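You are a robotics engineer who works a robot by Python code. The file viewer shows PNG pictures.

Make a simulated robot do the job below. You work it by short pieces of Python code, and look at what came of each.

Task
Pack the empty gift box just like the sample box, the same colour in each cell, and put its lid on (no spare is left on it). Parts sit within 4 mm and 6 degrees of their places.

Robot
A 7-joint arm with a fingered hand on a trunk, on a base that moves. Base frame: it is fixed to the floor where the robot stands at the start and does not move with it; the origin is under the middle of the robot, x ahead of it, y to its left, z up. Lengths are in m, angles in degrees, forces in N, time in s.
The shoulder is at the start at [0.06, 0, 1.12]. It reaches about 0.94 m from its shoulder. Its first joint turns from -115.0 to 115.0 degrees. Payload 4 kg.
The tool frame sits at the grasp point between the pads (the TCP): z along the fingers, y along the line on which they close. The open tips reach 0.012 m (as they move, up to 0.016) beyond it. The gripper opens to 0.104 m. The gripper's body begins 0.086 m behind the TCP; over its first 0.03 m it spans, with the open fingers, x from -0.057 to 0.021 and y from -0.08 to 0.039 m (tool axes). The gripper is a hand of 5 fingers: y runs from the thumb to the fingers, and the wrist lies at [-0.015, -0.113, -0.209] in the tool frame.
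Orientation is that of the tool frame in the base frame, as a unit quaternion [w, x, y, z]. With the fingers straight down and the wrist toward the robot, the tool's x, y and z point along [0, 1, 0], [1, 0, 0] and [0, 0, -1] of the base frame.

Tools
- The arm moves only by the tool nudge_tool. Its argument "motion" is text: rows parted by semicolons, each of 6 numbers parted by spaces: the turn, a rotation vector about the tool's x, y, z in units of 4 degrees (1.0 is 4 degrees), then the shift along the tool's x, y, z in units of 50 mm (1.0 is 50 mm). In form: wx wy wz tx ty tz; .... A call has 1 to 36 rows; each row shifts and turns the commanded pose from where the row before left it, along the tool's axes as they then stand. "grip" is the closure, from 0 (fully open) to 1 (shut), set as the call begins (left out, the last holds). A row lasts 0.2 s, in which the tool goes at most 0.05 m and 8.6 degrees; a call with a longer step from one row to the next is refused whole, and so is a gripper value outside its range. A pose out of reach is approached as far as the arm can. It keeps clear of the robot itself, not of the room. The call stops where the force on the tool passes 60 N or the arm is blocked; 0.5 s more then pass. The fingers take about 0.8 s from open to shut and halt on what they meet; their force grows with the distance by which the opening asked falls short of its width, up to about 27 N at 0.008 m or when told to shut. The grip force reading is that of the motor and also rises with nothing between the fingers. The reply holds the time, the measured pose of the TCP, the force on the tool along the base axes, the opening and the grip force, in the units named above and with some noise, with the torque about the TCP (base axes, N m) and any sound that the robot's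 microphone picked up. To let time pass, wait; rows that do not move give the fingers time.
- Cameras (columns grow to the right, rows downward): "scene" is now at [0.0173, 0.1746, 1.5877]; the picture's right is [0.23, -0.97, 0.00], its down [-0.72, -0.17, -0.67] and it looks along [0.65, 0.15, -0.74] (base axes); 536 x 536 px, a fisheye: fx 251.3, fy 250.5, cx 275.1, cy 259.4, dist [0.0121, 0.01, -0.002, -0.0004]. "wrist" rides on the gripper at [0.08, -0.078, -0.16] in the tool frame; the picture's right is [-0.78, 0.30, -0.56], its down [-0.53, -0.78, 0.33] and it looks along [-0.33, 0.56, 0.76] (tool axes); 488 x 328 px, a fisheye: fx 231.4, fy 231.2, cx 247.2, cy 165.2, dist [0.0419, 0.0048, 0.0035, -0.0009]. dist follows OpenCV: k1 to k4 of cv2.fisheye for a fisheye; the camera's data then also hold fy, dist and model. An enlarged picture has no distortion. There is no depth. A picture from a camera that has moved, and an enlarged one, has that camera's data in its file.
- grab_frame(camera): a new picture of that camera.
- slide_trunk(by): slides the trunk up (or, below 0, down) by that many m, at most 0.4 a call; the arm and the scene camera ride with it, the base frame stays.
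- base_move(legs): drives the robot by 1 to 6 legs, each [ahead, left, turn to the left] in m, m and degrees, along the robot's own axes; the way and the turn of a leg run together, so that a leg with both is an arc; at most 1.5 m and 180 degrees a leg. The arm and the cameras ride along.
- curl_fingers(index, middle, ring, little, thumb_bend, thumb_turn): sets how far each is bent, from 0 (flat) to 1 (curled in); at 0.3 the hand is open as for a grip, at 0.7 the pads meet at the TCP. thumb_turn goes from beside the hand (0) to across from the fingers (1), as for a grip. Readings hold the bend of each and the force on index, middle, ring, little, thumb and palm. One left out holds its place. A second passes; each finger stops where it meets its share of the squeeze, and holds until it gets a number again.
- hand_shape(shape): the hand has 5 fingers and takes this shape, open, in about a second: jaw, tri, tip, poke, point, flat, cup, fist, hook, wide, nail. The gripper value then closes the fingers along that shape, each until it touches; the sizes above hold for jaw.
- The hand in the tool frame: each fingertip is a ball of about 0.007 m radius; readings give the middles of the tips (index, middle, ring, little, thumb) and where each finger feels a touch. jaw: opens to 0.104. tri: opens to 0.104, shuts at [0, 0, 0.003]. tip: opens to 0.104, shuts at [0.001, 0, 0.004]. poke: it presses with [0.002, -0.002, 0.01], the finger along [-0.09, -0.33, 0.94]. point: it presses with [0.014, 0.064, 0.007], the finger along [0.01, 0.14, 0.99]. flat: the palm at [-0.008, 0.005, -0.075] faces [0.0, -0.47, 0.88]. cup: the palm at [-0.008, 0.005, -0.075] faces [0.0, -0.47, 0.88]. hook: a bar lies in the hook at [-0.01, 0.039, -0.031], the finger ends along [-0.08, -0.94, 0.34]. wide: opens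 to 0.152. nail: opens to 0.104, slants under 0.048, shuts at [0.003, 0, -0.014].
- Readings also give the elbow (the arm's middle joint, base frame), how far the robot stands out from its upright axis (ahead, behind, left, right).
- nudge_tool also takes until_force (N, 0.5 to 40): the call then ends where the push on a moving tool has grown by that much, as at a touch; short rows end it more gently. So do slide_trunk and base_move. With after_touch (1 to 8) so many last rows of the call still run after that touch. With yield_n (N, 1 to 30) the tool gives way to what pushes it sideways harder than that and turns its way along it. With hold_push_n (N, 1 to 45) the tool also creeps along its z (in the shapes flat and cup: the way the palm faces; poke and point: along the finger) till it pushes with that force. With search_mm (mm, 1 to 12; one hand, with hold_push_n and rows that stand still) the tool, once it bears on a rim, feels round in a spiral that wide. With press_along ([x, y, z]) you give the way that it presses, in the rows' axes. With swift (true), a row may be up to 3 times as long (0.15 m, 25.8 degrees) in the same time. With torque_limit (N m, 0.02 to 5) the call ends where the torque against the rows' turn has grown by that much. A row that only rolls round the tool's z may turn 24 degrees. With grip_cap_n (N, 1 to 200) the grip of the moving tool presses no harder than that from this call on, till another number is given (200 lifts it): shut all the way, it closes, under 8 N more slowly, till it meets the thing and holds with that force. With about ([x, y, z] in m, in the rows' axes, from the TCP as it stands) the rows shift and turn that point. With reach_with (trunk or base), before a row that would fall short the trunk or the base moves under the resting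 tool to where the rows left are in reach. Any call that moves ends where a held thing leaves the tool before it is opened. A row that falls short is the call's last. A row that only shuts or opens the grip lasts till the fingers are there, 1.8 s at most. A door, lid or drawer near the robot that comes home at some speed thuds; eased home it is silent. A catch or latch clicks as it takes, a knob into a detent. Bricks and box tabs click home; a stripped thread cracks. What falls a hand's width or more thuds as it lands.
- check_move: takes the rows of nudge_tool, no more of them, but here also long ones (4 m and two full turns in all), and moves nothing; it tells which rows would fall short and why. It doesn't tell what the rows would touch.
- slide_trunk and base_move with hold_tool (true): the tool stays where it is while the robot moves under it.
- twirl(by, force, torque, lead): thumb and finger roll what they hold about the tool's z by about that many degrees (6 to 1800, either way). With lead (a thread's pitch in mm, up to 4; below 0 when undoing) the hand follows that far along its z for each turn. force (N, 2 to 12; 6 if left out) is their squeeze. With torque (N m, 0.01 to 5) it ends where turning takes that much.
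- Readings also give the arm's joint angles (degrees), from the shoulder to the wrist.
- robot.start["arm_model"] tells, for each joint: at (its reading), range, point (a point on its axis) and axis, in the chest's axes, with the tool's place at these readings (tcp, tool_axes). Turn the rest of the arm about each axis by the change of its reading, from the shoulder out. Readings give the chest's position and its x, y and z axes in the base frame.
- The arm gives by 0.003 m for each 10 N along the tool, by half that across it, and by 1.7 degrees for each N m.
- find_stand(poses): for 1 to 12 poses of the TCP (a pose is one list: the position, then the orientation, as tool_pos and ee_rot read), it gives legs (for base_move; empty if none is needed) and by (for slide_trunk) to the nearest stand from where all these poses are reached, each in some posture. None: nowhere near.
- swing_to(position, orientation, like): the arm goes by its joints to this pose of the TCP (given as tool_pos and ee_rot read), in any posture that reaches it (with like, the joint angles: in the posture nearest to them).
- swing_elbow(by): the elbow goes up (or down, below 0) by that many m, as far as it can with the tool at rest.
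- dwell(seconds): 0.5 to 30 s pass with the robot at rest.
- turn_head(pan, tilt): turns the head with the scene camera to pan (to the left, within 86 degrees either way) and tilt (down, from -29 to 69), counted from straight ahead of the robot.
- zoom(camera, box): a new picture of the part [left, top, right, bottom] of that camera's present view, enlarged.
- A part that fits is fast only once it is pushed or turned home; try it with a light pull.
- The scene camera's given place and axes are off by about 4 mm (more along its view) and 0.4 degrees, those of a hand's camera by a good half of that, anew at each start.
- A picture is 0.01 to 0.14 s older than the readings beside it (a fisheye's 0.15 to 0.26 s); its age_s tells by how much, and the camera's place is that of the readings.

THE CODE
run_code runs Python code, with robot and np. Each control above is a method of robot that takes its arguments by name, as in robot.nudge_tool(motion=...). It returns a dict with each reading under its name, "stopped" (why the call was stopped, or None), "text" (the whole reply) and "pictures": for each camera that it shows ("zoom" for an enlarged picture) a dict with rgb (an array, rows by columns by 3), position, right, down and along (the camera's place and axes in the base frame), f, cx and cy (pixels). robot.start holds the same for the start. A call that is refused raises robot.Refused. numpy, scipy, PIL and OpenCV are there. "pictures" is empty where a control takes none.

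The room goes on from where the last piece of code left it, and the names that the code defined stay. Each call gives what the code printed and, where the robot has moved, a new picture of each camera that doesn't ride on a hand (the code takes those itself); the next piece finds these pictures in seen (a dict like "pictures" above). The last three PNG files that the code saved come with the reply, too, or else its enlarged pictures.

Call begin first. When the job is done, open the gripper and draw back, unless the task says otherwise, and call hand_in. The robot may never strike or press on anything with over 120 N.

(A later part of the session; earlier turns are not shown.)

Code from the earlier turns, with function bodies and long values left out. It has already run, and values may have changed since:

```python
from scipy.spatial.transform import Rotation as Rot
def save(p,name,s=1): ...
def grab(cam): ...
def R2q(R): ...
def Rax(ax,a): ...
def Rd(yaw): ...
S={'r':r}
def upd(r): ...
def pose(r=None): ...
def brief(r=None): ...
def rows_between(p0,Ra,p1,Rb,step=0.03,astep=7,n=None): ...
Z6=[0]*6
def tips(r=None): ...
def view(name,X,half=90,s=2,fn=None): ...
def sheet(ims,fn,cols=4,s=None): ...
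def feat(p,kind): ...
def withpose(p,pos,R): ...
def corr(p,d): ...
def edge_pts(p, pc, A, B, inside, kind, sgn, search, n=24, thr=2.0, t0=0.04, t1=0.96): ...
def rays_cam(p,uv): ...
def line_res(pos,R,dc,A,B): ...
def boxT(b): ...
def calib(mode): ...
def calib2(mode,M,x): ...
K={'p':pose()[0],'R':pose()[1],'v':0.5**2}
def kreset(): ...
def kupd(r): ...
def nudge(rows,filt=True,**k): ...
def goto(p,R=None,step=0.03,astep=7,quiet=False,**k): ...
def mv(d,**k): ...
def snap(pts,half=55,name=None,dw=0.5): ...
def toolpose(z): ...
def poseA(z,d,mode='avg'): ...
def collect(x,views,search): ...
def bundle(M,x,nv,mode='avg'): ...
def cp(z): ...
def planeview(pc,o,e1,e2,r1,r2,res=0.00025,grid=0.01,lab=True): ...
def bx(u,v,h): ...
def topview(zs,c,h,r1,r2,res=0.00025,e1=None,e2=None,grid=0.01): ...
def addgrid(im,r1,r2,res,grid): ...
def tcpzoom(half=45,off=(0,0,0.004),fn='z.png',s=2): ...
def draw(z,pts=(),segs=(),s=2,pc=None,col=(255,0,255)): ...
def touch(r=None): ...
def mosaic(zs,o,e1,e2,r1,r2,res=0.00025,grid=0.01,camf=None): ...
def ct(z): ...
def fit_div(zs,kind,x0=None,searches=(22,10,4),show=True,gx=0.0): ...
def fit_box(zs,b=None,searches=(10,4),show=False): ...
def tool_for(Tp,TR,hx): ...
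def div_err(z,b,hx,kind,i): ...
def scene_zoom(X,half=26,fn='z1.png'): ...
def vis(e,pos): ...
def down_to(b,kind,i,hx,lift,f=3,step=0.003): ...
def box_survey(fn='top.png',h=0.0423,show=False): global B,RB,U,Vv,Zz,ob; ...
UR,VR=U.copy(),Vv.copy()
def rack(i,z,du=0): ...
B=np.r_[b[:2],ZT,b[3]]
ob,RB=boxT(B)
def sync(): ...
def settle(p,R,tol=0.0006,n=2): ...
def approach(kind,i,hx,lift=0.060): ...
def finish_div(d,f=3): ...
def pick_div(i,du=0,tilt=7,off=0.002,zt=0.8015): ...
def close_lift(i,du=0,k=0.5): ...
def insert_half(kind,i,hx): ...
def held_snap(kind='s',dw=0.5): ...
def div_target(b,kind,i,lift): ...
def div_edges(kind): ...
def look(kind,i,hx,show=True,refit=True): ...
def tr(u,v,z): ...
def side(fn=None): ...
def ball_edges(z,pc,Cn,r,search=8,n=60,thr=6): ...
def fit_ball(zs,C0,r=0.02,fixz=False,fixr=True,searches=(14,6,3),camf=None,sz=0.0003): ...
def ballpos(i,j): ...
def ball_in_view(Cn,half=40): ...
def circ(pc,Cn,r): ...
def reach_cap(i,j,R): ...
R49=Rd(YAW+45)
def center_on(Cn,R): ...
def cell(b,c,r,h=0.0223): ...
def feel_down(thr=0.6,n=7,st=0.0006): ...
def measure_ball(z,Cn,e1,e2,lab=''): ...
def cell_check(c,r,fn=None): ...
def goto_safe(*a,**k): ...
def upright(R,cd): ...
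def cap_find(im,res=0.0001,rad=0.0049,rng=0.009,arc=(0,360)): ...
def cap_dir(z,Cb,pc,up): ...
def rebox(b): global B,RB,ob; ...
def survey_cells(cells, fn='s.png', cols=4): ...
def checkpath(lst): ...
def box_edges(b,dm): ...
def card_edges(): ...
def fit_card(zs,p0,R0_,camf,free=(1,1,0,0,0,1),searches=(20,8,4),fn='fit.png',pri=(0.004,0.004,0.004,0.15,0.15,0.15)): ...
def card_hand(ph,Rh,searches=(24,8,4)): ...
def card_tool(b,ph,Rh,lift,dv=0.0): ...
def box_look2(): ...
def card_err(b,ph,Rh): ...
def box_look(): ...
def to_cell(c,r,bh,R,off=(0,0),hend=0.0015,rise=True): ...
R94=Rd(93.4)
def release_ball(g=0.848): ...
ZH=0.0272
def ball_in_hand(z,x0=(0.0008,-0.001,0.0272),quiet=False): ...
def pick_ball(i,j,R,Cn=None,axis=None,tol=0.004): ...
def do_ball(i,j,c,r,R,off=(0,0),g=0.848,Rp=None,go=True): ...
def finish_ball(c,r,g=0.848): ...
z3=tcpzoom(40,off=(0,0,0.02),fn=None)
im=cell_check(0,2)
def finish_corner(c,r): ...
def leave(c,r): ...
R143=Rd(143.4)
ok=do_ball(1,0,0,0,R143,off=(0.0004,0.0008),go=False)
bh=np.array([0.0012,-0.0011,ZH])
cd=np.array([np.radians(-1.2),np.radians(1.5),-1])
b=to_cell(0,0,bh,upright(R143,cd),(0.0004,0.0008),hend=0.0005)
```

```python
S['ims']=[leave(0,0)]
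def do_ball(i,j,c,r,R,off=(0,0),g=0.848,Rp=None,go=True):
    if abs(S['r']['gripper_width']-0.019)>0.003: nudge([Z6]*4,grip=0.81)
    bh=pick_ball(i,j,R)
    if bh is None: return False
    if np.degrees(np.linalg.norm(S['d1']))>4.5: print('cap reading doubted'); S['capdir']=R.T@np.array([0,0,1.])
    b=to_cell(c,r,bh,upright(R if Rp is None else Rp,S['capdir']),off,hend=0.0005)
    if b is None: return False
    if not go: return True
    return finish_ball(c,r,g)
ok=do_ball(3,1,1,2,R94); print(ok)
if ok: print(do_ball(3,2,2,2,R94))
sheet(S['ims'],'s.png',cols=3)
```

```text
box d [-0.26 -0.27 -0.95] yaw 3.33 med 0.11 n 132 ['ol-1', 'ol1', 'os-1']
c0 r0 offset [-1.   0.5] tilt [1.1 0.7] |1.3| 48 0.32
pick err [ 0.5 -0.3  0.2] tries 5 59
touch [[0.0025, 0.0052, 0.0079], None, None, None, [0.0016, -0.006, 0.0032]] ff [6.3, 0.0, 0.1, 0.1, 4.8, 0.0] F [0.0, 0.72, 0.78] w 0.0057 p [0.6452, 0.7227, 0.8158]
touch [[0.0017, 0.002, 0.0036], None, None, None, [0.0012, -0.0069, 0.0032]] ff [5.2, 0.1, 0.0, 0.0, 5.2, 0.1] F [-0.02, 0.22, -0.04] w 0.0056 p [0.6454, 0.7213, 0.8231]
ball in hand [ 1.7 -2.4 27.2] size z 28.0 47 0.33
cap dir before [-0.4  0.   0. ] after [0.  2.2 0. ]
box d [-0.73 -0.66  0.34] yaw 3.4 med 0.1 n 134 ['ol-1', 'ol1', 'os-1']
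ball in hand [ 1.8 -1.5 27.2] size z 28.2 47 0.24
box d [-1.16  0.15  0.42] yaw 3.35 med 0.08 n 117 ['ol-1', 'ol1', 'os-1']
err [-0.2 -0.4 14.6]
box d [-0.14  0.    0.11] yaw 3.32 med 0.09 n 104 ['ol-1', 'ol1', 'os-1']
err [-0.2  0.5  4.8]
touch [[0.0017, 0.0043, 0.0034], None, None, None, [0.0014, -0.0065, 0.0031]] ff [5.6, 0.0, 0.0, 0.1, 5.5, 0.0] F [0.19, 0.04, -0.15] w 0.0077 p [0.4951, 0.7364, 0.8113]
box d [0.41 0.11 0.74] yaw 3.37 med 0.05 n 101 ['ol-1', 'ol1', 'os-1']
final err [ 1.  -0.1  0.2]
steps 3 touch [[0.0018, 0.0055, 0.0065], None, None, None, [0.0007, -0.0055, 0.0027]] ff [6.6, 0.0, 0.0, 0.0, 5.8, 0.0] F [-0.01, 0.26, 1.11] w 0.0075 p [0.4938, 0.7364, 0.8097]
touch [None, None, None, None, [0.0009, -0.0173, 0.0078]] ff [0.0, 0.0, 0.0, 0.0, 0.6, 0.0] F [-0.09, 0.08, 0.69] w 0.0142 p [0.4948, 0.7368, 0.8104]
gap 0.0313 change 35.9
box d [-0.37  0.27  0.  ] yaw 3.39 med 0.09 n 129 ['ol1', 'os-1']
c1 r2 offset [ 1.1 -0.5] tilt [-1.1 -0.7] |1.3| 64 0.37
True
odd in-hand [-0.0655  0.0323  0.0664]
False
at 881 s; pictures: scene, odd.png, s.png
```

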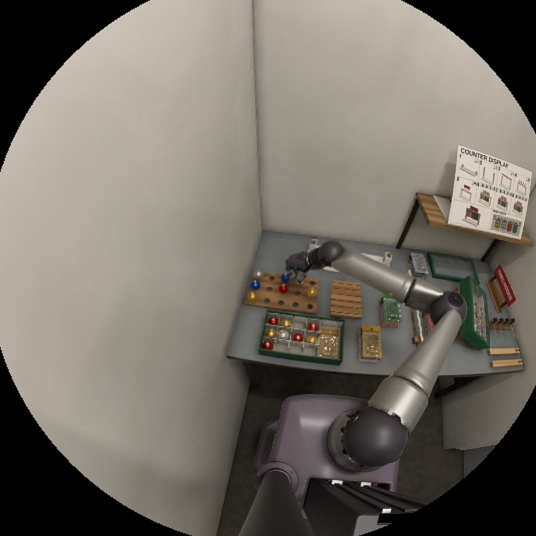

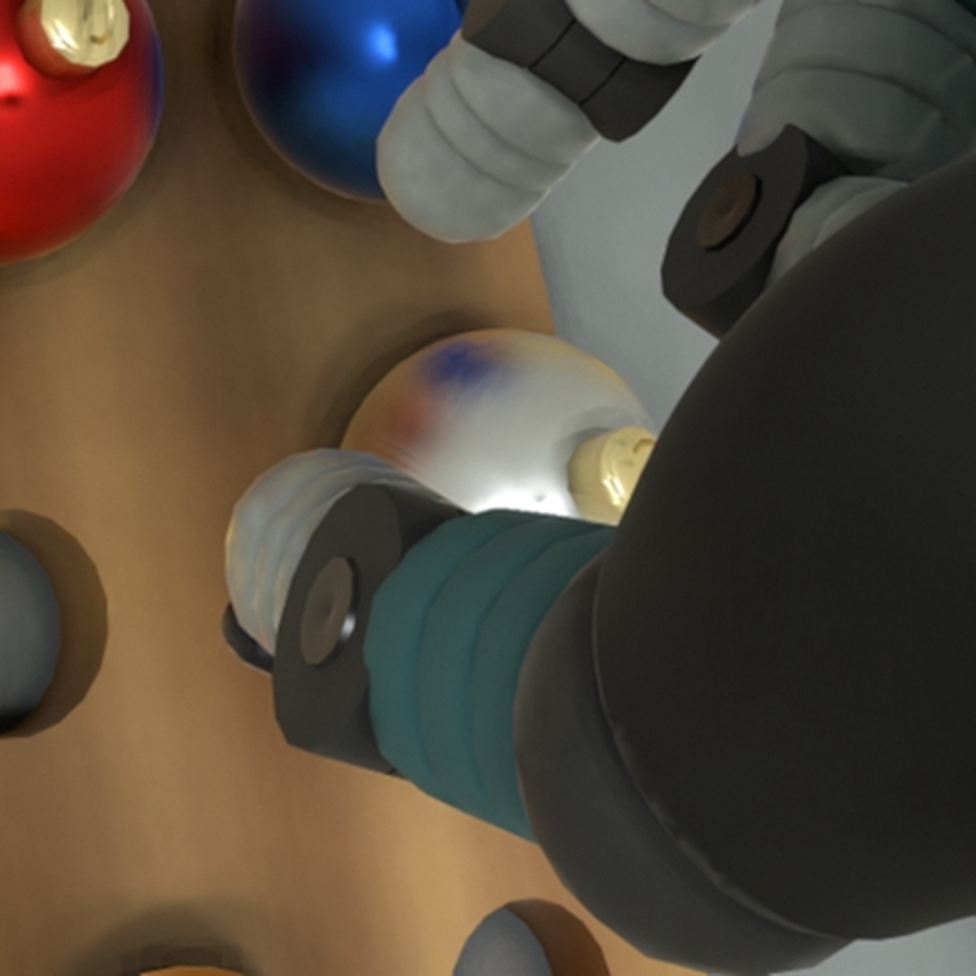

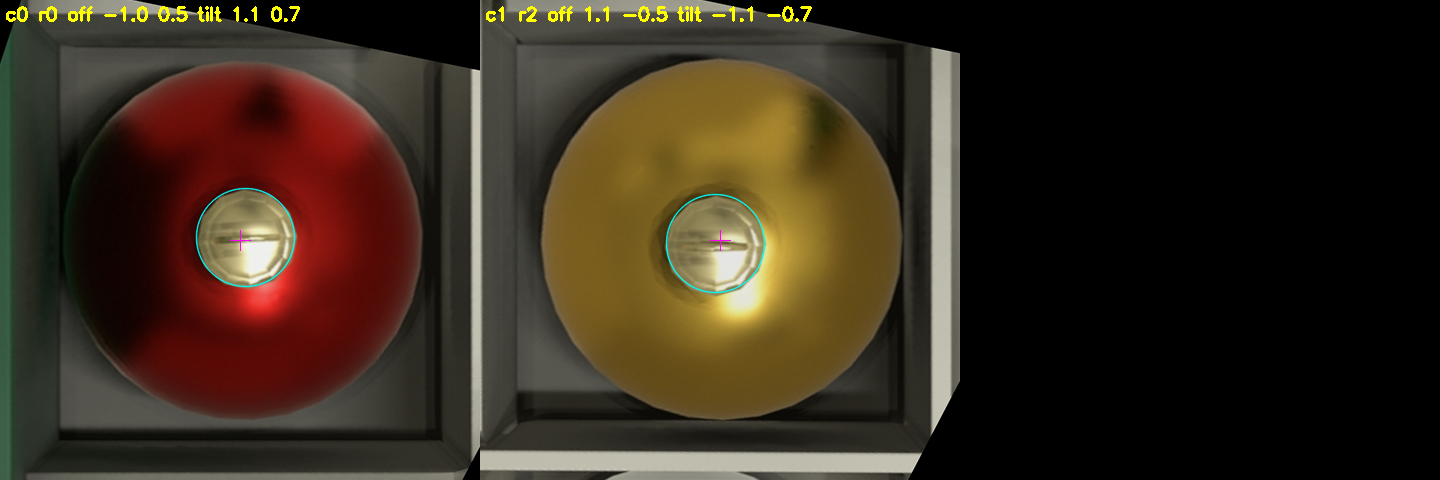

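```python
print(S['r']['text']); print(K['p'],K['inn'])
r=upd(robot.dwell(seconds=0.5)); brief(); print(r['joint angles'],r['elbow'],r['chest position'],r['robot x, y, heading'])
w=grab('wrist'); save(w,'w.png',2); scene_zoom(tr(0.02,0,0.8),40)
```

```text
time: 881.1
tool_pos: [0.6286, 0.7345, 0.8812]
ee_rot: [0.003, 0.284, 0.959, 0.002]
wrist_force: [0.0, -0.1, 0.4]
mean force: [0.37, 0.02, -0.49]
torque: [0.01, 0.03, -0.06]
gripper_width: 0.0162
gripper_force: 0.0
shape: tip
bend: [0.61, 0.93, 0.95, 0.96, 0.64, 1.0]
finger forces: [0.1, 0.0, 0.1, 0.0, 0.0, 0.2]
fingertips: [[0.0004, 0.0169, 0.0044], [-0.0095, -0.0024, -0.0475], [-0.0243, -0.0074, -0.0558], [-0.0357, -0.0074, -0.0612], [0.0, -0.0181, 0.0029]]
joint angles: [31.7, 89.7, 83.7, 94.1, 84.9, -46.5, -172.3]
elbow: [0.4133, 0.3203, 1.1292]
trunk travel left (down, up): [-0.708, 0.282]
robot x, y, heading: [0.0565, 0.5023, 0.3]
stands out: [0.636, 0.276, 0.276, 0.276]
chest position: [0.0593, 0.5039, 1.1288]
chest axes: [[1.0, 0.0032, -0.0019], [-0.0032, 1.0, -0.0005], [0.0019, 0.0005, 1.0]]
head pan, tilt: [13.1, 48.1]
[0.6283 0.7335 0.8808] (array([-72.9852,   8.2115,  66.1   ]), array([-0.2226, -0.3563, 36.3923]))
t882 p [0.6286 0.7346 0.8812] yaw 57.0 z [ 0.007  0.002 -1.   ] F [0.3, 0.9, -0.1] T [0.01, 0.0, -0.02] w 0.0162 gf 0.1 ff [0.0, 0.0, 0.0, 0.0, 0.1, 0.0] stop None
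[31.7, 89.7, 83.7, 94.1, 84.9, -46.5, -172.3] [0.4133, 0.3203, 1.1292] [0.0593, 0.5039, 1.1288] [0.0565, 0.5023, 0.3]
at 882 s; pictures: scene, w.png, z1.png
```

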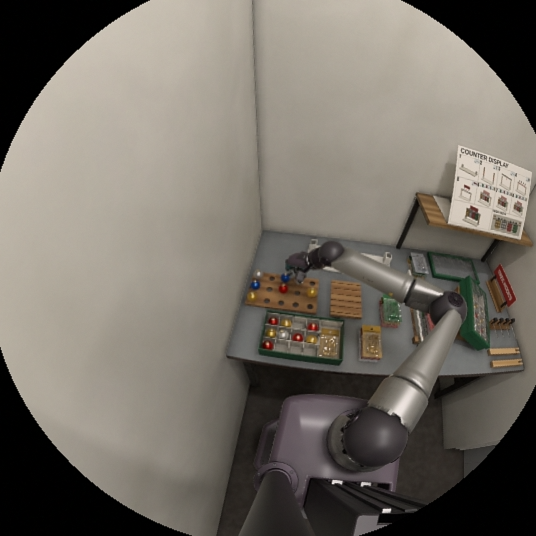

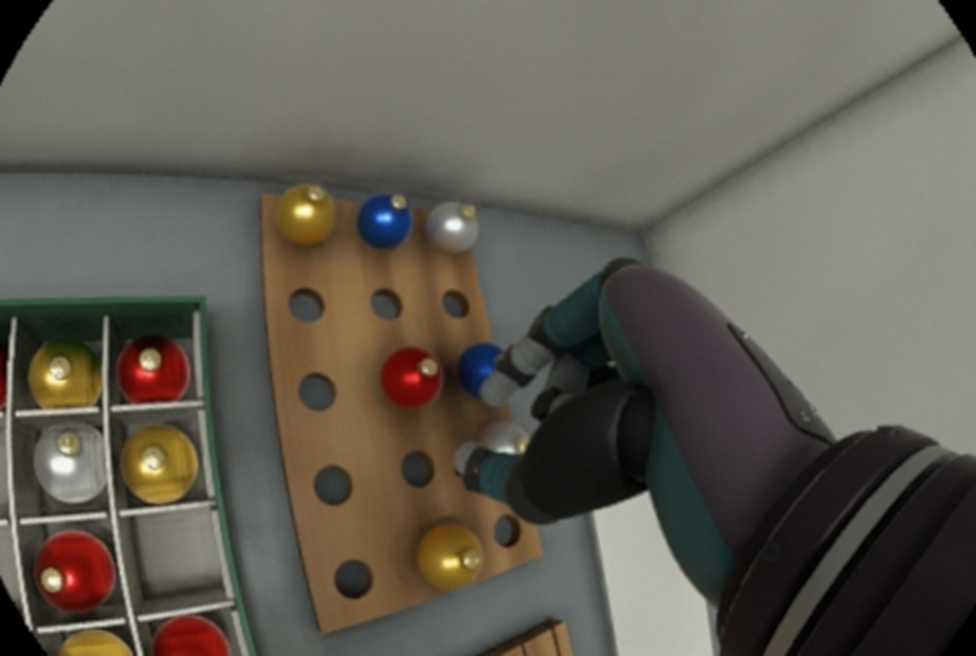

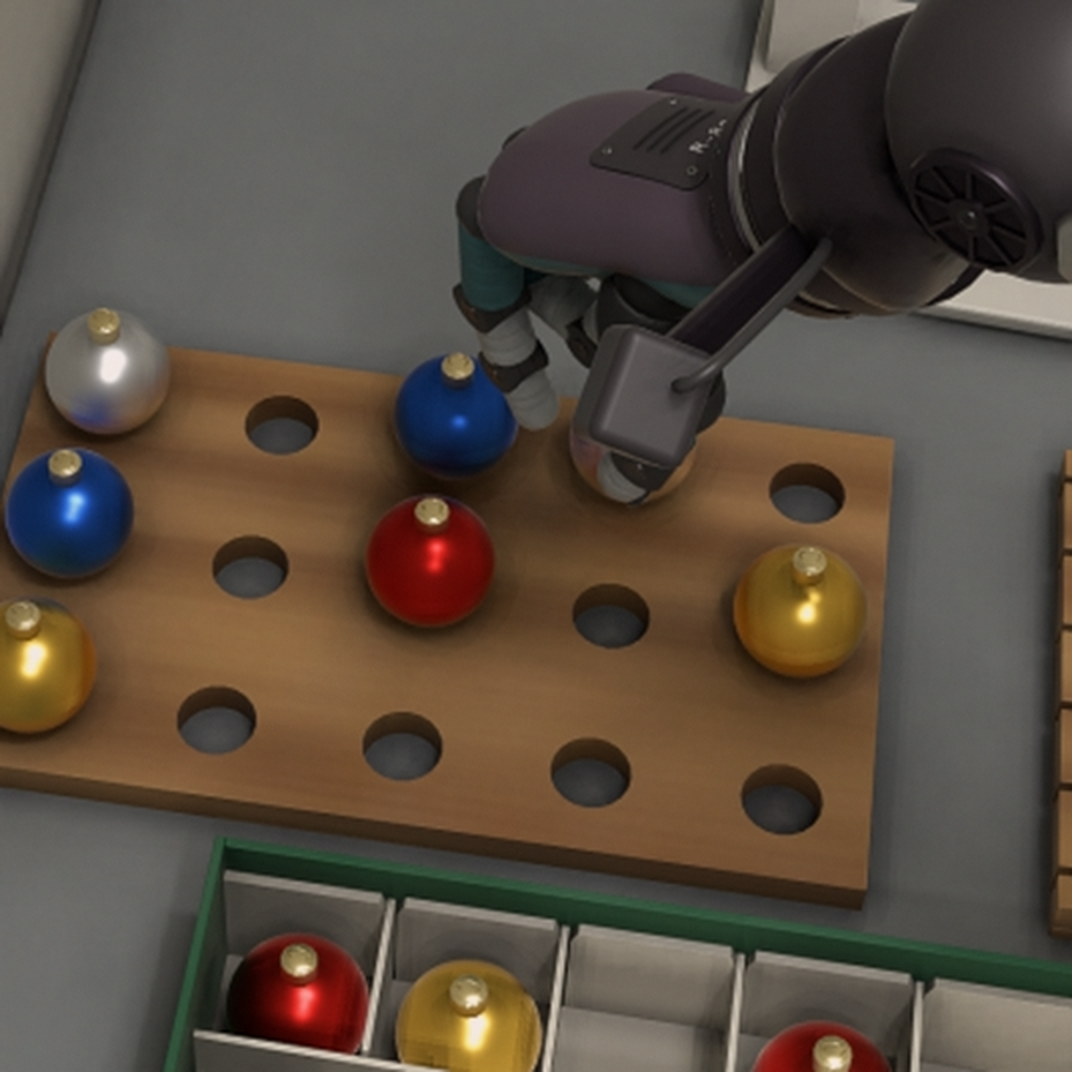

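```python
class Short(Exception): pass
_nudge=nudge
def nudge(rows,filt=True,**k):
    p,R=K['p'].copy(),K['R'].copy()
    for w_ in rows:
        w_=np.array(w_,float); p=p+R@w_[3:]*0.05; R=R@Rot.from_rotvec(np.radians(w_[:3]*4)).as_matrix()
    r=_nudge(rows,filt,**k)
    if not r['stopped'] and 'hold_push_n' not in k and 'yield_n' not in k:
        pm,Rm=pose(r)
        if np.linalg.norm(pm-p)>0.006 or np.linalg.norm(Rot.from_matrix(R.T@Rm).as_rotvec())>np.radians(2):
            kreset(); print(r['text'][:400]); raise Short('fell short')
    return r
kreset(); goto([0.60,0.70,0.97],Rd(50),quiet=True)
r=upd(robot.swing_to(position=[0.58,0.68,0.98],orientation=R2q(Rd(70)),like=[-5,45,15,95,20,30,-80])); kreset(); brief(); print(r['joint angles'],r['elbow'])
ST=survey_cells([(c,1) for c in range(4)]+[(0,0),(0,2),(1,2),(3,2)]); print(S['r']['joint angles'])
```

```text
t886 p [0.5804 0.6794 0.9791] yaw 69.9 z [-0.002 -0.002 -1.   ] F [0.7, 0.4, 0.6] T [0.02, -0.01, 0.01] w 0.0163 gf 0.0 ff [0.0, 0.1, 0.0, 0.0, 0.0, 0.0] stop None
[11.8, 33.2, 26.0, 100.6, 32.8, 34.6, -86.5] [0.3058, 0.4641, 1.4136]
box d [-0.24  0.56  0.16] yaw 3.38 med 0.23 n 240 ['ol-1', 'ol1', 'os-1', 'os1']
c0 r1 offset [2.8 0.5] tilt [3.8 7. ] |7.9| 60 0.36
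c1 r1 offset [-3.4  2.8] tilt [-11.5   7.4] |13.7| 64 0.38
c0 r0 offset [-0.7  0.7] tilt [1.1 0.7] |1.3| 53 0.27
c0 r2 offset [ 2.1 -0.4] tilt [1.1 2. ] |2.3| 55 0.38
c1 r2 offset [ 1.1 -0.5] tilt [-1.1 -0.7] |1.3| 58 0.35
box d [-0.72 -0.17 -0.44] yaw 3.31 med 0.15 n 259 ['ol-1', 'ol1', 'os-1', 'os1']
c2 r1 offset [ 1.4 -2.9] tilt [  0.2 -10.1] |10.1| 62 0.38
c3 r1 offset [ 2.3 -3.2] tilt [ 2.9 -6.5] |7.1| 64 0.36
c3 r2 offset [ 1.6 -2.6] tilt [-0.2  0.2] |0.3| 57 0.39
[20.3, 40.2, 36.6, 114.6, 35.6, 4.4, -80.2]
at 890 s; pictures: scene, s.png
```

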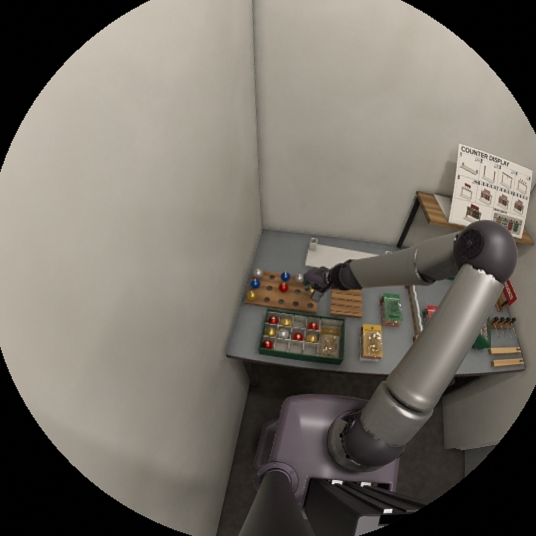

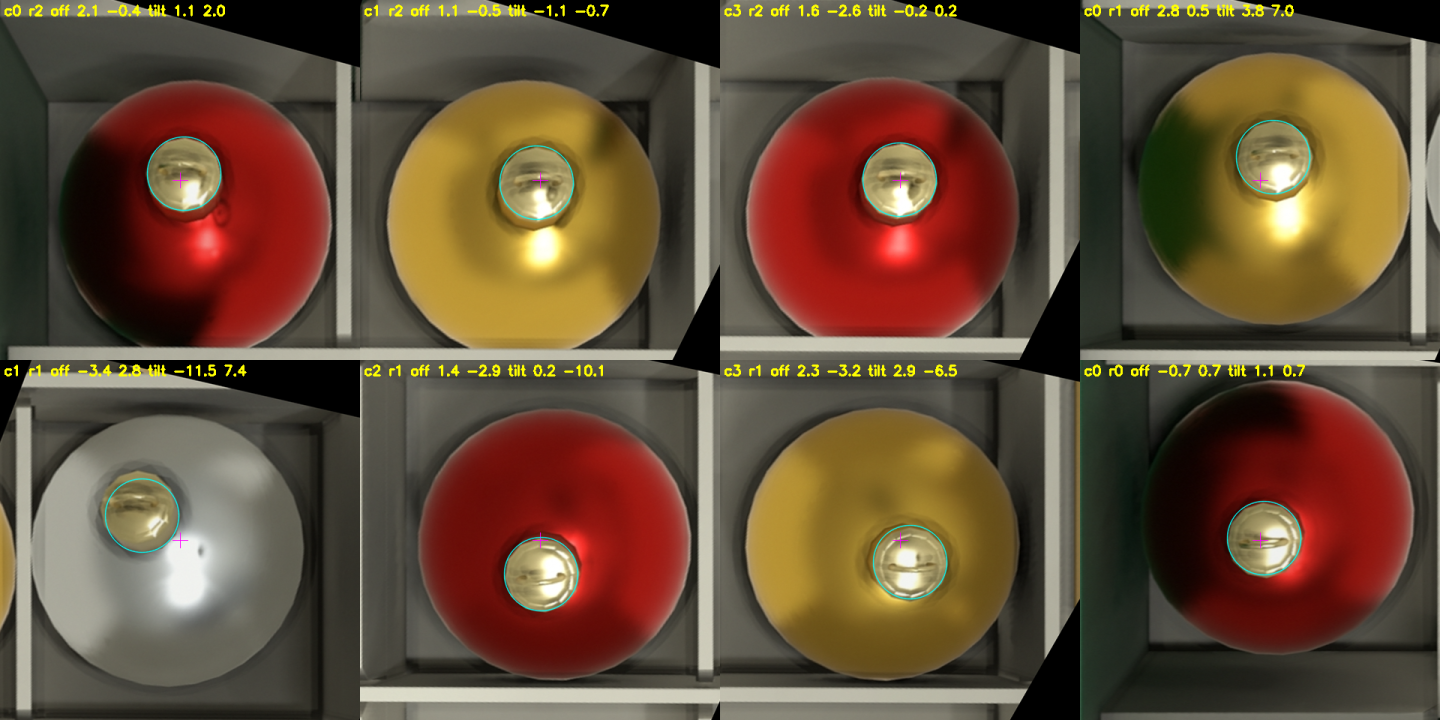

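```python
R49=Rd(80); S['ims']=[]
goto(K['p'],R49,quiet=True)
for a in [(3,2,2,2),(2,1,1,0),(4,1,2,0)]:
    ok=do_ball(*a,R94); print(a,ok,S['r']['joint angles'])
    if not ok: break
if S['ims']: sheet(S['ims'],'s.png',cols=3)
```

```text
pick err [-0.8  0.3  0.4] tries 5 56
touch [[0.0005, 0.0059, 0.0058], None, None, None, [0.0, -0.0065, 0.0039]] ff [7.0, 0.1, 0.1, 0.0, 6.1, 0.0] F [-0.11, -0.08, 1.68] w 0.0039 p [0.7002, 0.7256, 0.8169]
touch [[0.0009, 0.0045, 0.0045], None, None, None, [0.0001, -0.0062, 0.0045]] ff [3.5, 0.1, 0.1, 0.1, 3.8, 0.0] F [-0.21, -0.18, 0.05] w 0.0062 p [0.7004, 0.727, 0.8229]
ball in hand [ 0.7 -1.4 27.2] size z 28.0 44 0.1
cap dir before [3.1 6.7 0. ] after [-4.5 -0.4  0. ]
box d [ 0.78 -1.51 -0.01] yaw 3.35 med 0.07 n 159 ['ol-1', 'ol1', 'os-1']
ball in hand [ 0.2 -1.  27.2] size z 27.7 44 0.09
box d [ 1.11 -0.11  0.07] yaw 3.34 med 0.06 n 125 ['ol-1', 'ol1', 'os-1']
err [-0.6 -1.  14.7]
box d [0.15 0.09 0.64] yaw 3.35 med 0.08 n 122 ['ol-1', 'ol1', 'os-1']
err [0.9 0.2 4.8]
touch [[-0.0007, 0.0056, 0.0049], None, None, None, [0.0005, -0.005, 0.0037]] ff [4.4, 0.0, 0.0, 0.1, 4.7, 0.0] F [0.03, 0.06, -0.45] w 0.0049 p [0.4937, 0.6887, 0.8119]
box d [ 1.34 -1.14 -0.12] yaw 3.29 med 0.09 n 121 ['ol-1', 'ol1', 'os-1']
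final err [ 0.  -0.1  0.8]
steps 4 touch [[0.0002, 0.0048, 0.0049], None, None, None, [-0.0002, -0.0077, 0.0046]] ff [6.7, 0.1, 0.1, 0.0, 7.0, 0.1] F [0.0, -0.1, 3.27] w 0.0059 p [0.4932, 0.6885, 0.809]
touch [None, None, None, None, [0.0014, -0.0133, 0.0077]] ff [0.1, 0.0, 0.0, 0.0, 0.4, 0.0] F [-0.02, -0.21, 1.15] w 0.0156 p [0.4931, 0.6888, 0.8085]
gap 0.0309 change 36.1
box d [-0.25  0.31 -0.56] yaw 3.35 med 0.08 n 134 ['ol-1', 'ol1', 'os-1']
c2 r2 offset [0.8 0.4] tilt [-0.2 -3.4] |3.4| 64 0.58
(3, 2, 2, 2) True [6.0, 51.5, 30.3, 91.9, 22.9, 28.4, -87.9]
pick err [ 0.5 -0.4 -0.1] tries 2 55
touch [[0.0004, 0.0044, 0.0054], None, None, None, [0.0007, -0.007, 0.0065]] ff [8.1, 0.1, 0.0, 0.1, 9.3, 0.0] F [0.09, -0.83, 2.26] w 0.0 p [0.6407, 0.7788, 0.8173]
touch [[0.001, 0.0058, 0.0055], None, None, None, [0.0004, -0.0059, 0.0044]] ff [4.9, 0.0, 0.0, 0.0, 4.7, 0.0] F [-0.03, 0.23, -0.26] w 0.0 p [0.6403, 0.7788, 0.8233]
not held None
(2, 1, 1, 0) False [-0.7, 67.6, 27.8, 69.6, 17.2, 41.3, -94.7]
at 949 s; pictures: scene, s.png
```

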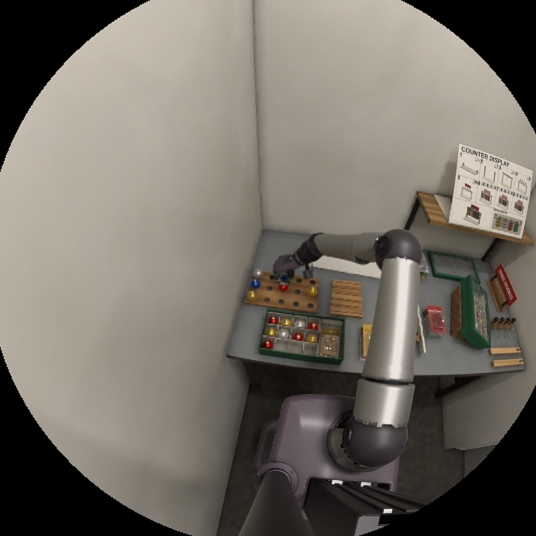

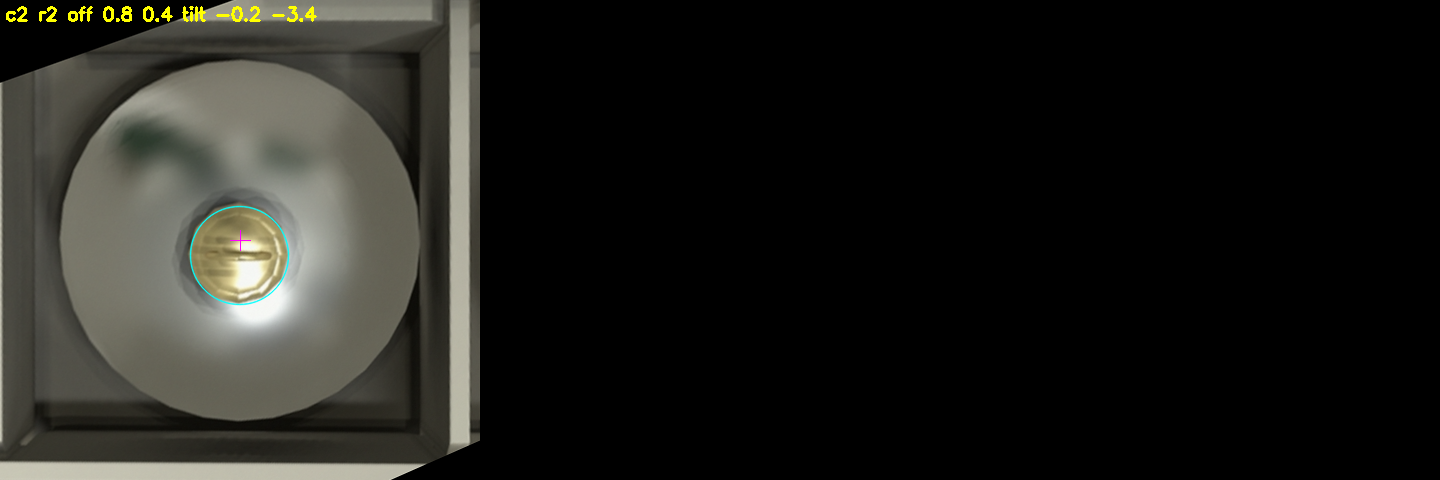

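```python
def held():
    t=S['r'].get('touch'); 
    return bool(t and t[0] and t[4] and t[0][1]-t[4][1]>0.007 and min(S['r']['finger forces'][0],S['r']['finger forces'][4])>1)
z=tcpzoom(40,off=(0,0,0.02),fn=None); bh=ball_in_hand(z); d1,im1=cap_dir(z,bh,ct(z),np.array([0,0,-1.])); print(np.degrees(d1),held()); tips()
sheet([draw(z,[],circ(ct(z),bh,0.02),pc=ct(z),s=1.5),im1],'s.png',cols=2)
```

```text
ball in hand [ 1.6 -1.3 27.2] size z 29.2 49 0.4
[0.8952 2.2381 0.    ] True
tip w 0.0 bend [0.65, 0.98, 0.99, 1.0, 0.7, 1.0] 
 [[ 0.0007  0.0094  0.0049]
 [-0.0078 -0.0023 -0.0539]
 [-0.0248 -0.0055 -0.0608]
 [-0.0362 -0.0066 -0.0672]
 [-0.0001 -0.0116  0.004 ]]
at 950 s; pictures: scene, s.png
```

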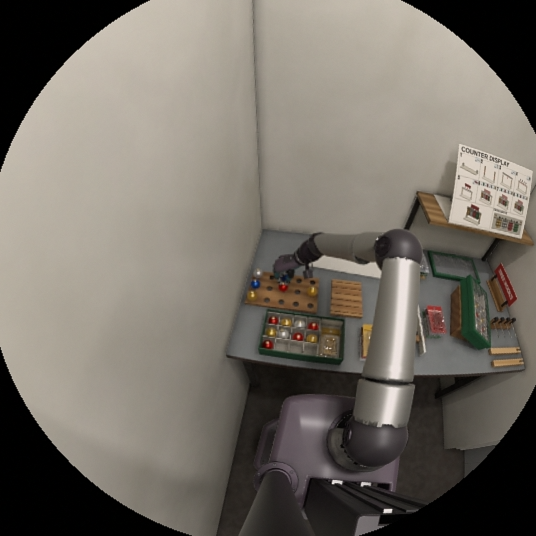

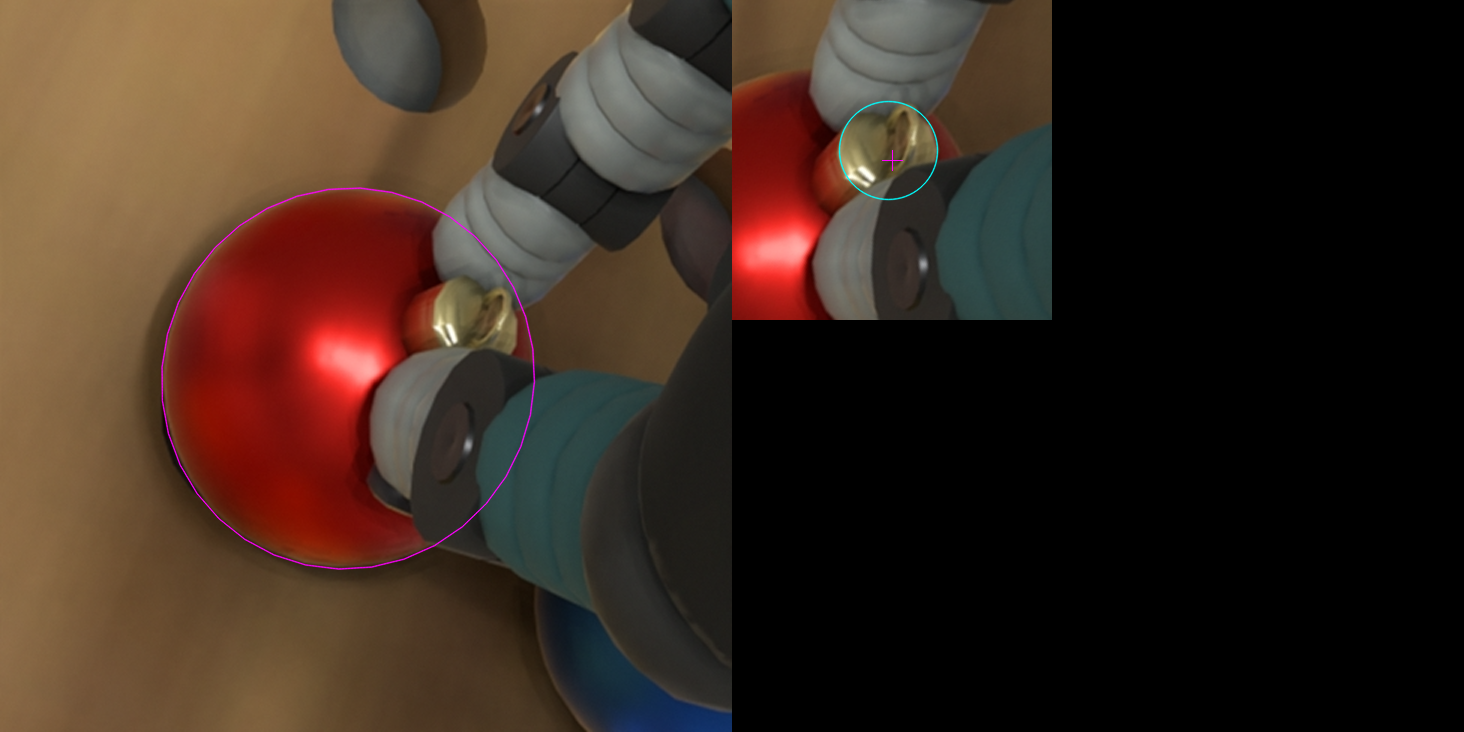

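```python
def to_cell(c,r,bh,R,off=(0,0),hend=0.0005,rise=True):
    tg=lambda b,h: cell(b,c,r,0.0223+h)+RB@np.array([off[0],off[1],0])
    if rise:
        mv([0,0,0.880-K['p'][2]],step=0.01,quiet=True)
        X=tg(B,0)-R@bh; X[2]=0.880; goto(X,R,step=0.015,astep=3,quiet=True)
        goto(tg(B,0.042)-R@bh,R,step=0.008,quiet=True)
    if not held(): print('LOST'); touch(); return None
    b=box_look(); z=tcpzoom(40,off=(0,0,0.02),fn=None); bh2=ball_in_hand(z,bh)
    if np.linalg.norm(bh2-bh)<0.003: bh=bh2
    else: print('odd ball fit'); save(z,'odd.png',2); return None
    for h1,h2 in((0.036,0.014),(0.011,0.005)):
        X=tg(b,h1)-R@bh; r1=rows_between(K['p'],K['R'],X,R,0.003,1)
        X2=tg(b,h2)-R@bh; r2=rows_between(X,R,X2,R,0.003,1)
        rr=nudge(r1+r2,until_force=2.5)
        if rr['stopped']: print(rr['stopped']); touch(); return None
        b=box_look()
    return last_bit(b,tg,bh,R,hend)
def last_bit(b,tg,bh,R,hend):
    for k in range(3):
        X=tg(b,hend+0.001)-R@bh; e=X-K['p']
        if k and np.linalg.norm(e[:2])<0.0007: break
        rr=nudge(rows_between(K['p'],K['R'],K['p']+e*[0.8,0.8,1 if k==0 else 0],R if k==0 else K['R'],0.001,1)+[Z6]*3,filt=False); b=box_look()
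    touch(); print('final err',(RB.T@(K['p']+K['R']@bh-tg(b,0))*1000).round(1))
    if np.linalg.norm((b-B)[:2])<0.006: rebox(0.5*(B+b))
    return b
def pick_ball(i,j,R,Cn=None,axis=None,tol=0.004,lift=3):
    Cn=ballpos(i,j) if Cn is None else Cn
    upT=R.T@np.array([0,0,1.]); axT=upT if axis is None else R.T@axis
    BHt=np.array([0.0008,-0.0009,0.0033])-axT*(ZH-0.0033); tgt=lambda C,h: C+[0,0,h]-R@BHt
    if K['p'][2]<0.87: mv([0,0,0.88-K['p'][2]],quiet=True)
    goto(tgt(Cn,0.065),R,quiet=True); goto(tgt(Cn,0.016),R,step=0.012,quiet=True)
    if axis is None:
        C1,o,n,m=ball_in_view(Cn); view=lambda C:ball_in_view(C)
        if np.linalg.norm(C1-Cn)>tol or n<20: print('odd fit',(C1-Cn)*1000,n); save(o[0],'odd.png',2); return None
    else:
        rel=RB.T@(Cn-ob)
        def view(C):
            b=box_look(); o_,Rb=boxT(b); return o_+Rb@rel,snap([C],40,dw=0),0,0
        C1,o,n,m=view(Cn)
    r=goto(tgt(C1,0.0),R,step=0.003,until_force=2.5,quiet=True)
    if r['stopped']: return None
    for k in range(5):
        C2,o,n,m=view(C1); b0_=K['R'].T@(C2-K['p']); et=b0_-BHt
        if np.linalg.norm(et)>0.005: print('odd in-hand',et); save(o[0],'odd.png',2); return None
        if abs(et[0])<0.0006 and abs(et[1])<0.0008 and abs(et[2])<0.0005: break
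        if k<4: nudge([[0,0,0,*(0.7*et/0.05)]],filt=False)
    print('pick err',(et*1000).round(1),'tries',k+1,n); S['pre']=o[0]
    d0,im0=cap_dir(o[0],b0_,ct(o[0]),axT)
    nudge([Z6]*6,grip=1.0,grip_cap_n=6); touch()
    r=nudge([[0,0,0,*(upT*0.0004/0.05)]]*4+[[0,0,0,*(upT*0.002/0.05)]]*lift+[Z6]*2); touch()
    if r['stopped'] or not held(): print('not held',r['stopped']); return None
    z=tcpzoom(40,off=(0,0,0.02),fn=None); bh=ball_in_hand(z,BHt); d1,im1=cap_dir(z,bh,ct(z),axT)
    t=S['r']['touch']; pc_=0.5*(np.array(t[0])+np.array(t[4])); dt=(pc_-bh)/np.linalg.norm(pc_-bh)-axT; dt[2]=0
    d=0.4*(d1+dt) if np.degrees(np.linalg.norm(d1-dt))<2.5 else 0.3*dt
    print('cap before',np.degrees(d0).round(1),'after',np.degrees(d1).round(1),'touch',np.degrees(dt).round(1)); S['capims']=[im0,im1]; S['capdir']=axT+d; S['d1']=d
    return bh
S['ims']=[]
b=to_cell(1,0,bh,upright(R94,np.array([0,0.02,-1.])))
ok=b is not None and finish_ball(1,0); print(ok,S['r']['joint angles'])
if ok: print(do_ball(4,1,2,0,R94),S['r']['joint angles'])
if S['ims']: sheet(S['ims'],'s.png',cols=3)
```

```text
box d [ 0.31  0.43 -0.98] yaw 3.28 med 0.1 n 98 ['il-1', 'ol1', 'os-1']
ball in hand [ 1.7 -1.2 27.2] size z 29.2 52 0.33
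box d [ 0.39  1.23 -1.22] yaw 3.25 med 0.18 n 89 ['il-1', 'ol1', 'os-1']
box d [ 0.35  1.   -0.22] yaw 3.33 med 0.15 n 79 ['il-1', 'ol1', 'os-1']
box d [ 0.78  0.67 -0.84] yaw 3.33 med 0.2 n 80 ['il-1', 'ol1', 'os-1']
touch [[0.001, 0.0048, 0.0048], None, None, None, [0.0009, -0.006, 0.0051]] ff [4.9, 0.0, 0.0, 0.0, 4.9, 0.0] F [-0.15, 0.31, 0.29] w 0.0 p [0.3995, 0.7316, 0.8124]
final err [-0.6  0.6  1.8]
steps 5 touch [[0.001, 0.0053, 0.0061], None, None, None, [0.0008, -0.006, 0.0049]] ff [5.5, 0.0, 0.0, 0.0, 5.3, 0.0] F [-0.2, 0.26, 1.4] w 0.0 p [0.3987, 0.7312, 0.8115]
touch None ff [0.1, 0.0, 0.1, 0.0, 0.0, 0.0] F [-0.16, -0.2, 0.67] w 0.0153 p [0.3975, 0.7319, 0.811]
gap 0.0310 change 35.0
box d [-0.37 -0.68 -0.27] yaw 3.41 med 0.12 n 176 ['ol-1', 'ol1', 'os-1']
c1 r0 offset [-0.8  0.7] tilt [ 2.5 -0.7] |2.6| 53 0.33
True [2.9, 45.1, 34.9, 108.6, 31.0, 14.5, -89.6]
pick err [ 0.2 -0.3 -0.3] tries 4 56
touch [[0.0022, 0.0052, 0.004], None, None, None, [0.0013, -0.006, 0.0056]] ff [5.0, 0.0, 0.0, 0.0, 6.1, 0.1] F [0.03, -0.87, 1.57] w 0.008 p [0.6488, 0.6667, 0.8162]
touch [[0.0012, 0.0062, 0.0032], None, None, None, [0.0006, -0.0058, 0.0037]] ff [4.9, 0.1, 0.1, 0.0, 4.7, 0.0] F [-0.22, -0.12, -0.25] w 0.008 p [0.6491, 0.6674, 0.8213]
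ball in hand [ 1.8 -0.5 27.2] size z 27.8 49 0.06
cap before [0.4 0.  0. ] after [0.9 1.8 0. ] touch [-1.7 -0.9  0. ]
box d [ 0.25  0.3  -0.72] yaw 3.37 med 0.1 n 118 ['il-1', 'ol1', 'os-1']
ball in hand [ 1.5 -0.3 27.2] size z 27.5 48 0.06
box d [-0.06 -0.71 -0.45] yaw 3.4 med 0.11 n 105 ['il-1', 'ol1', 'os-1']
box d [ 0.17 -0.09 -0.24] yaw 3.27 med 0.12 n 97 ['il-1', 'ol1', 'os-1']
box d [ 0.32  0.65 -0.83] yaw 3.26 med 0.12 n 95 ['il-1', 'ol1', 'os-1']
box d [ 0.65 -0.12 -0.53] yaw 3.33 med 0.1 n 94 ['il-1', 'ol1', 'os-1']
touch [[0.0014, 0.0054, 0.0042], None, None, None, [0.0007, -0.0053, 0.004]] ff [4.8, 0.1, 0.1, 0.0, 5.1, 0.1] F [0.12, -0.22, 0.01] w 0.0056 p [0.4022, 0.6828, 0.812]
final err [0.  0.4 1.1]
steps 4 touch [[0.0011, 0.0053, 0.0035], None, None, None, [0.0007, -0.0053, 0.004]] ff [5.1, 0.1, 0.0, 0.1, 5.2, 0.0] F [-0.06, -0.17, 0.53] w 0.0056 p [0.4015, 0.6849, 0.8116]
touch None ff [0.2, 0.1, 0.0, 0.0, 0.0, 0.1] F [0.15, -0.2, 0.47] w 0.0144 p [0.4015, 0.6848, 0.8114]
gap 0.0314 change 31.7
box d [-0.91 -0.66 -1.04] yaw 3.35 med 0.09 n 151 ['ol-1', 'ol1', 'os-1']
c2 r0 offset [-0.1  0.8] tilt [ 1.6 -1.6] |2.2| 64 0.52
True [9.1, 43.8, 33.9, 111.6, 38.6, 17.6, -102.0]
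at 1027 s; pictures: scene, s.png
```

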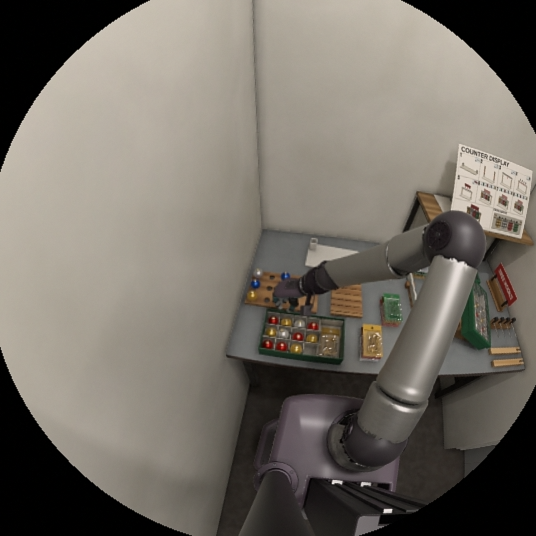

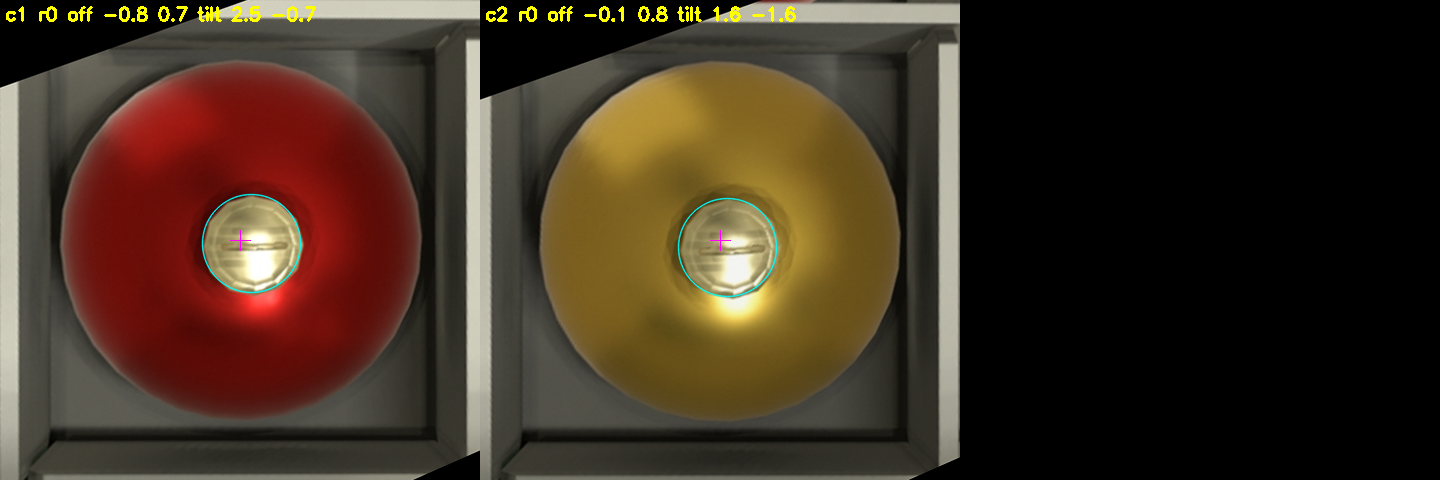

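```python
Rw=Rax(VR,3)@R94
if Rw[:,2]@UR>0: Rw=Rax(VR,-3)@R94
print(Rw[:,2]@UR)
Cn=ballpos(0,2); nudge([Z6]*4,grip=0.82)
checkpath([(Cn+UR*0.04+[0,0,0.092],Rw),(Cn+[0,0,0.092],Rw),(Cn+[0,0,0.027],Rw)])
goto(Cn+UR*0.04+[0,0,0.092],Rw,quiet=True)
r=goto(Cn+UR*0.001+[0,0,0.092],Rw,step=0.003,until_force=2); nudge([Z6]*3); touch(); print(S['r']['joint angles'])
scene_zoom(K['p']+[0,0,0.03],30)
```

```text
-0.05233595624294383
5 every row is in reach
fingertips at the last pose, as now bent (base frame): [[0.69, 0.909, 0.814], [0.701, 0.887, 0.864], [0.717, 0.885, 0.872], [0.728, 0.884, 0.879], [0.693, 0.876, 0.813]]
t1034 p [0.6917 0.8923 0.8803] yaw 93.6 z [-0.004  0.056 -0.998] F [-0.8, 1.3, -0.1] T [0.01, -0.01, 0.0] w 0.0161 gf 0.3 ff [0.0, 0.0, 0.0, 0.0, 0.0, 0.0] stop None
touch None ff [0.0, 0.1, 0.1, 0.0, 0.0, 0.1] F [-0.1, 0.12, 0.03] w 0.0161 p [0.6919, 0.8923, 0.8805]
[-16.2, 72.9, 20.9, 43.1, 22.5, 54.1, -84.6]
at 1034 s; pictures: scene, z1.png
```

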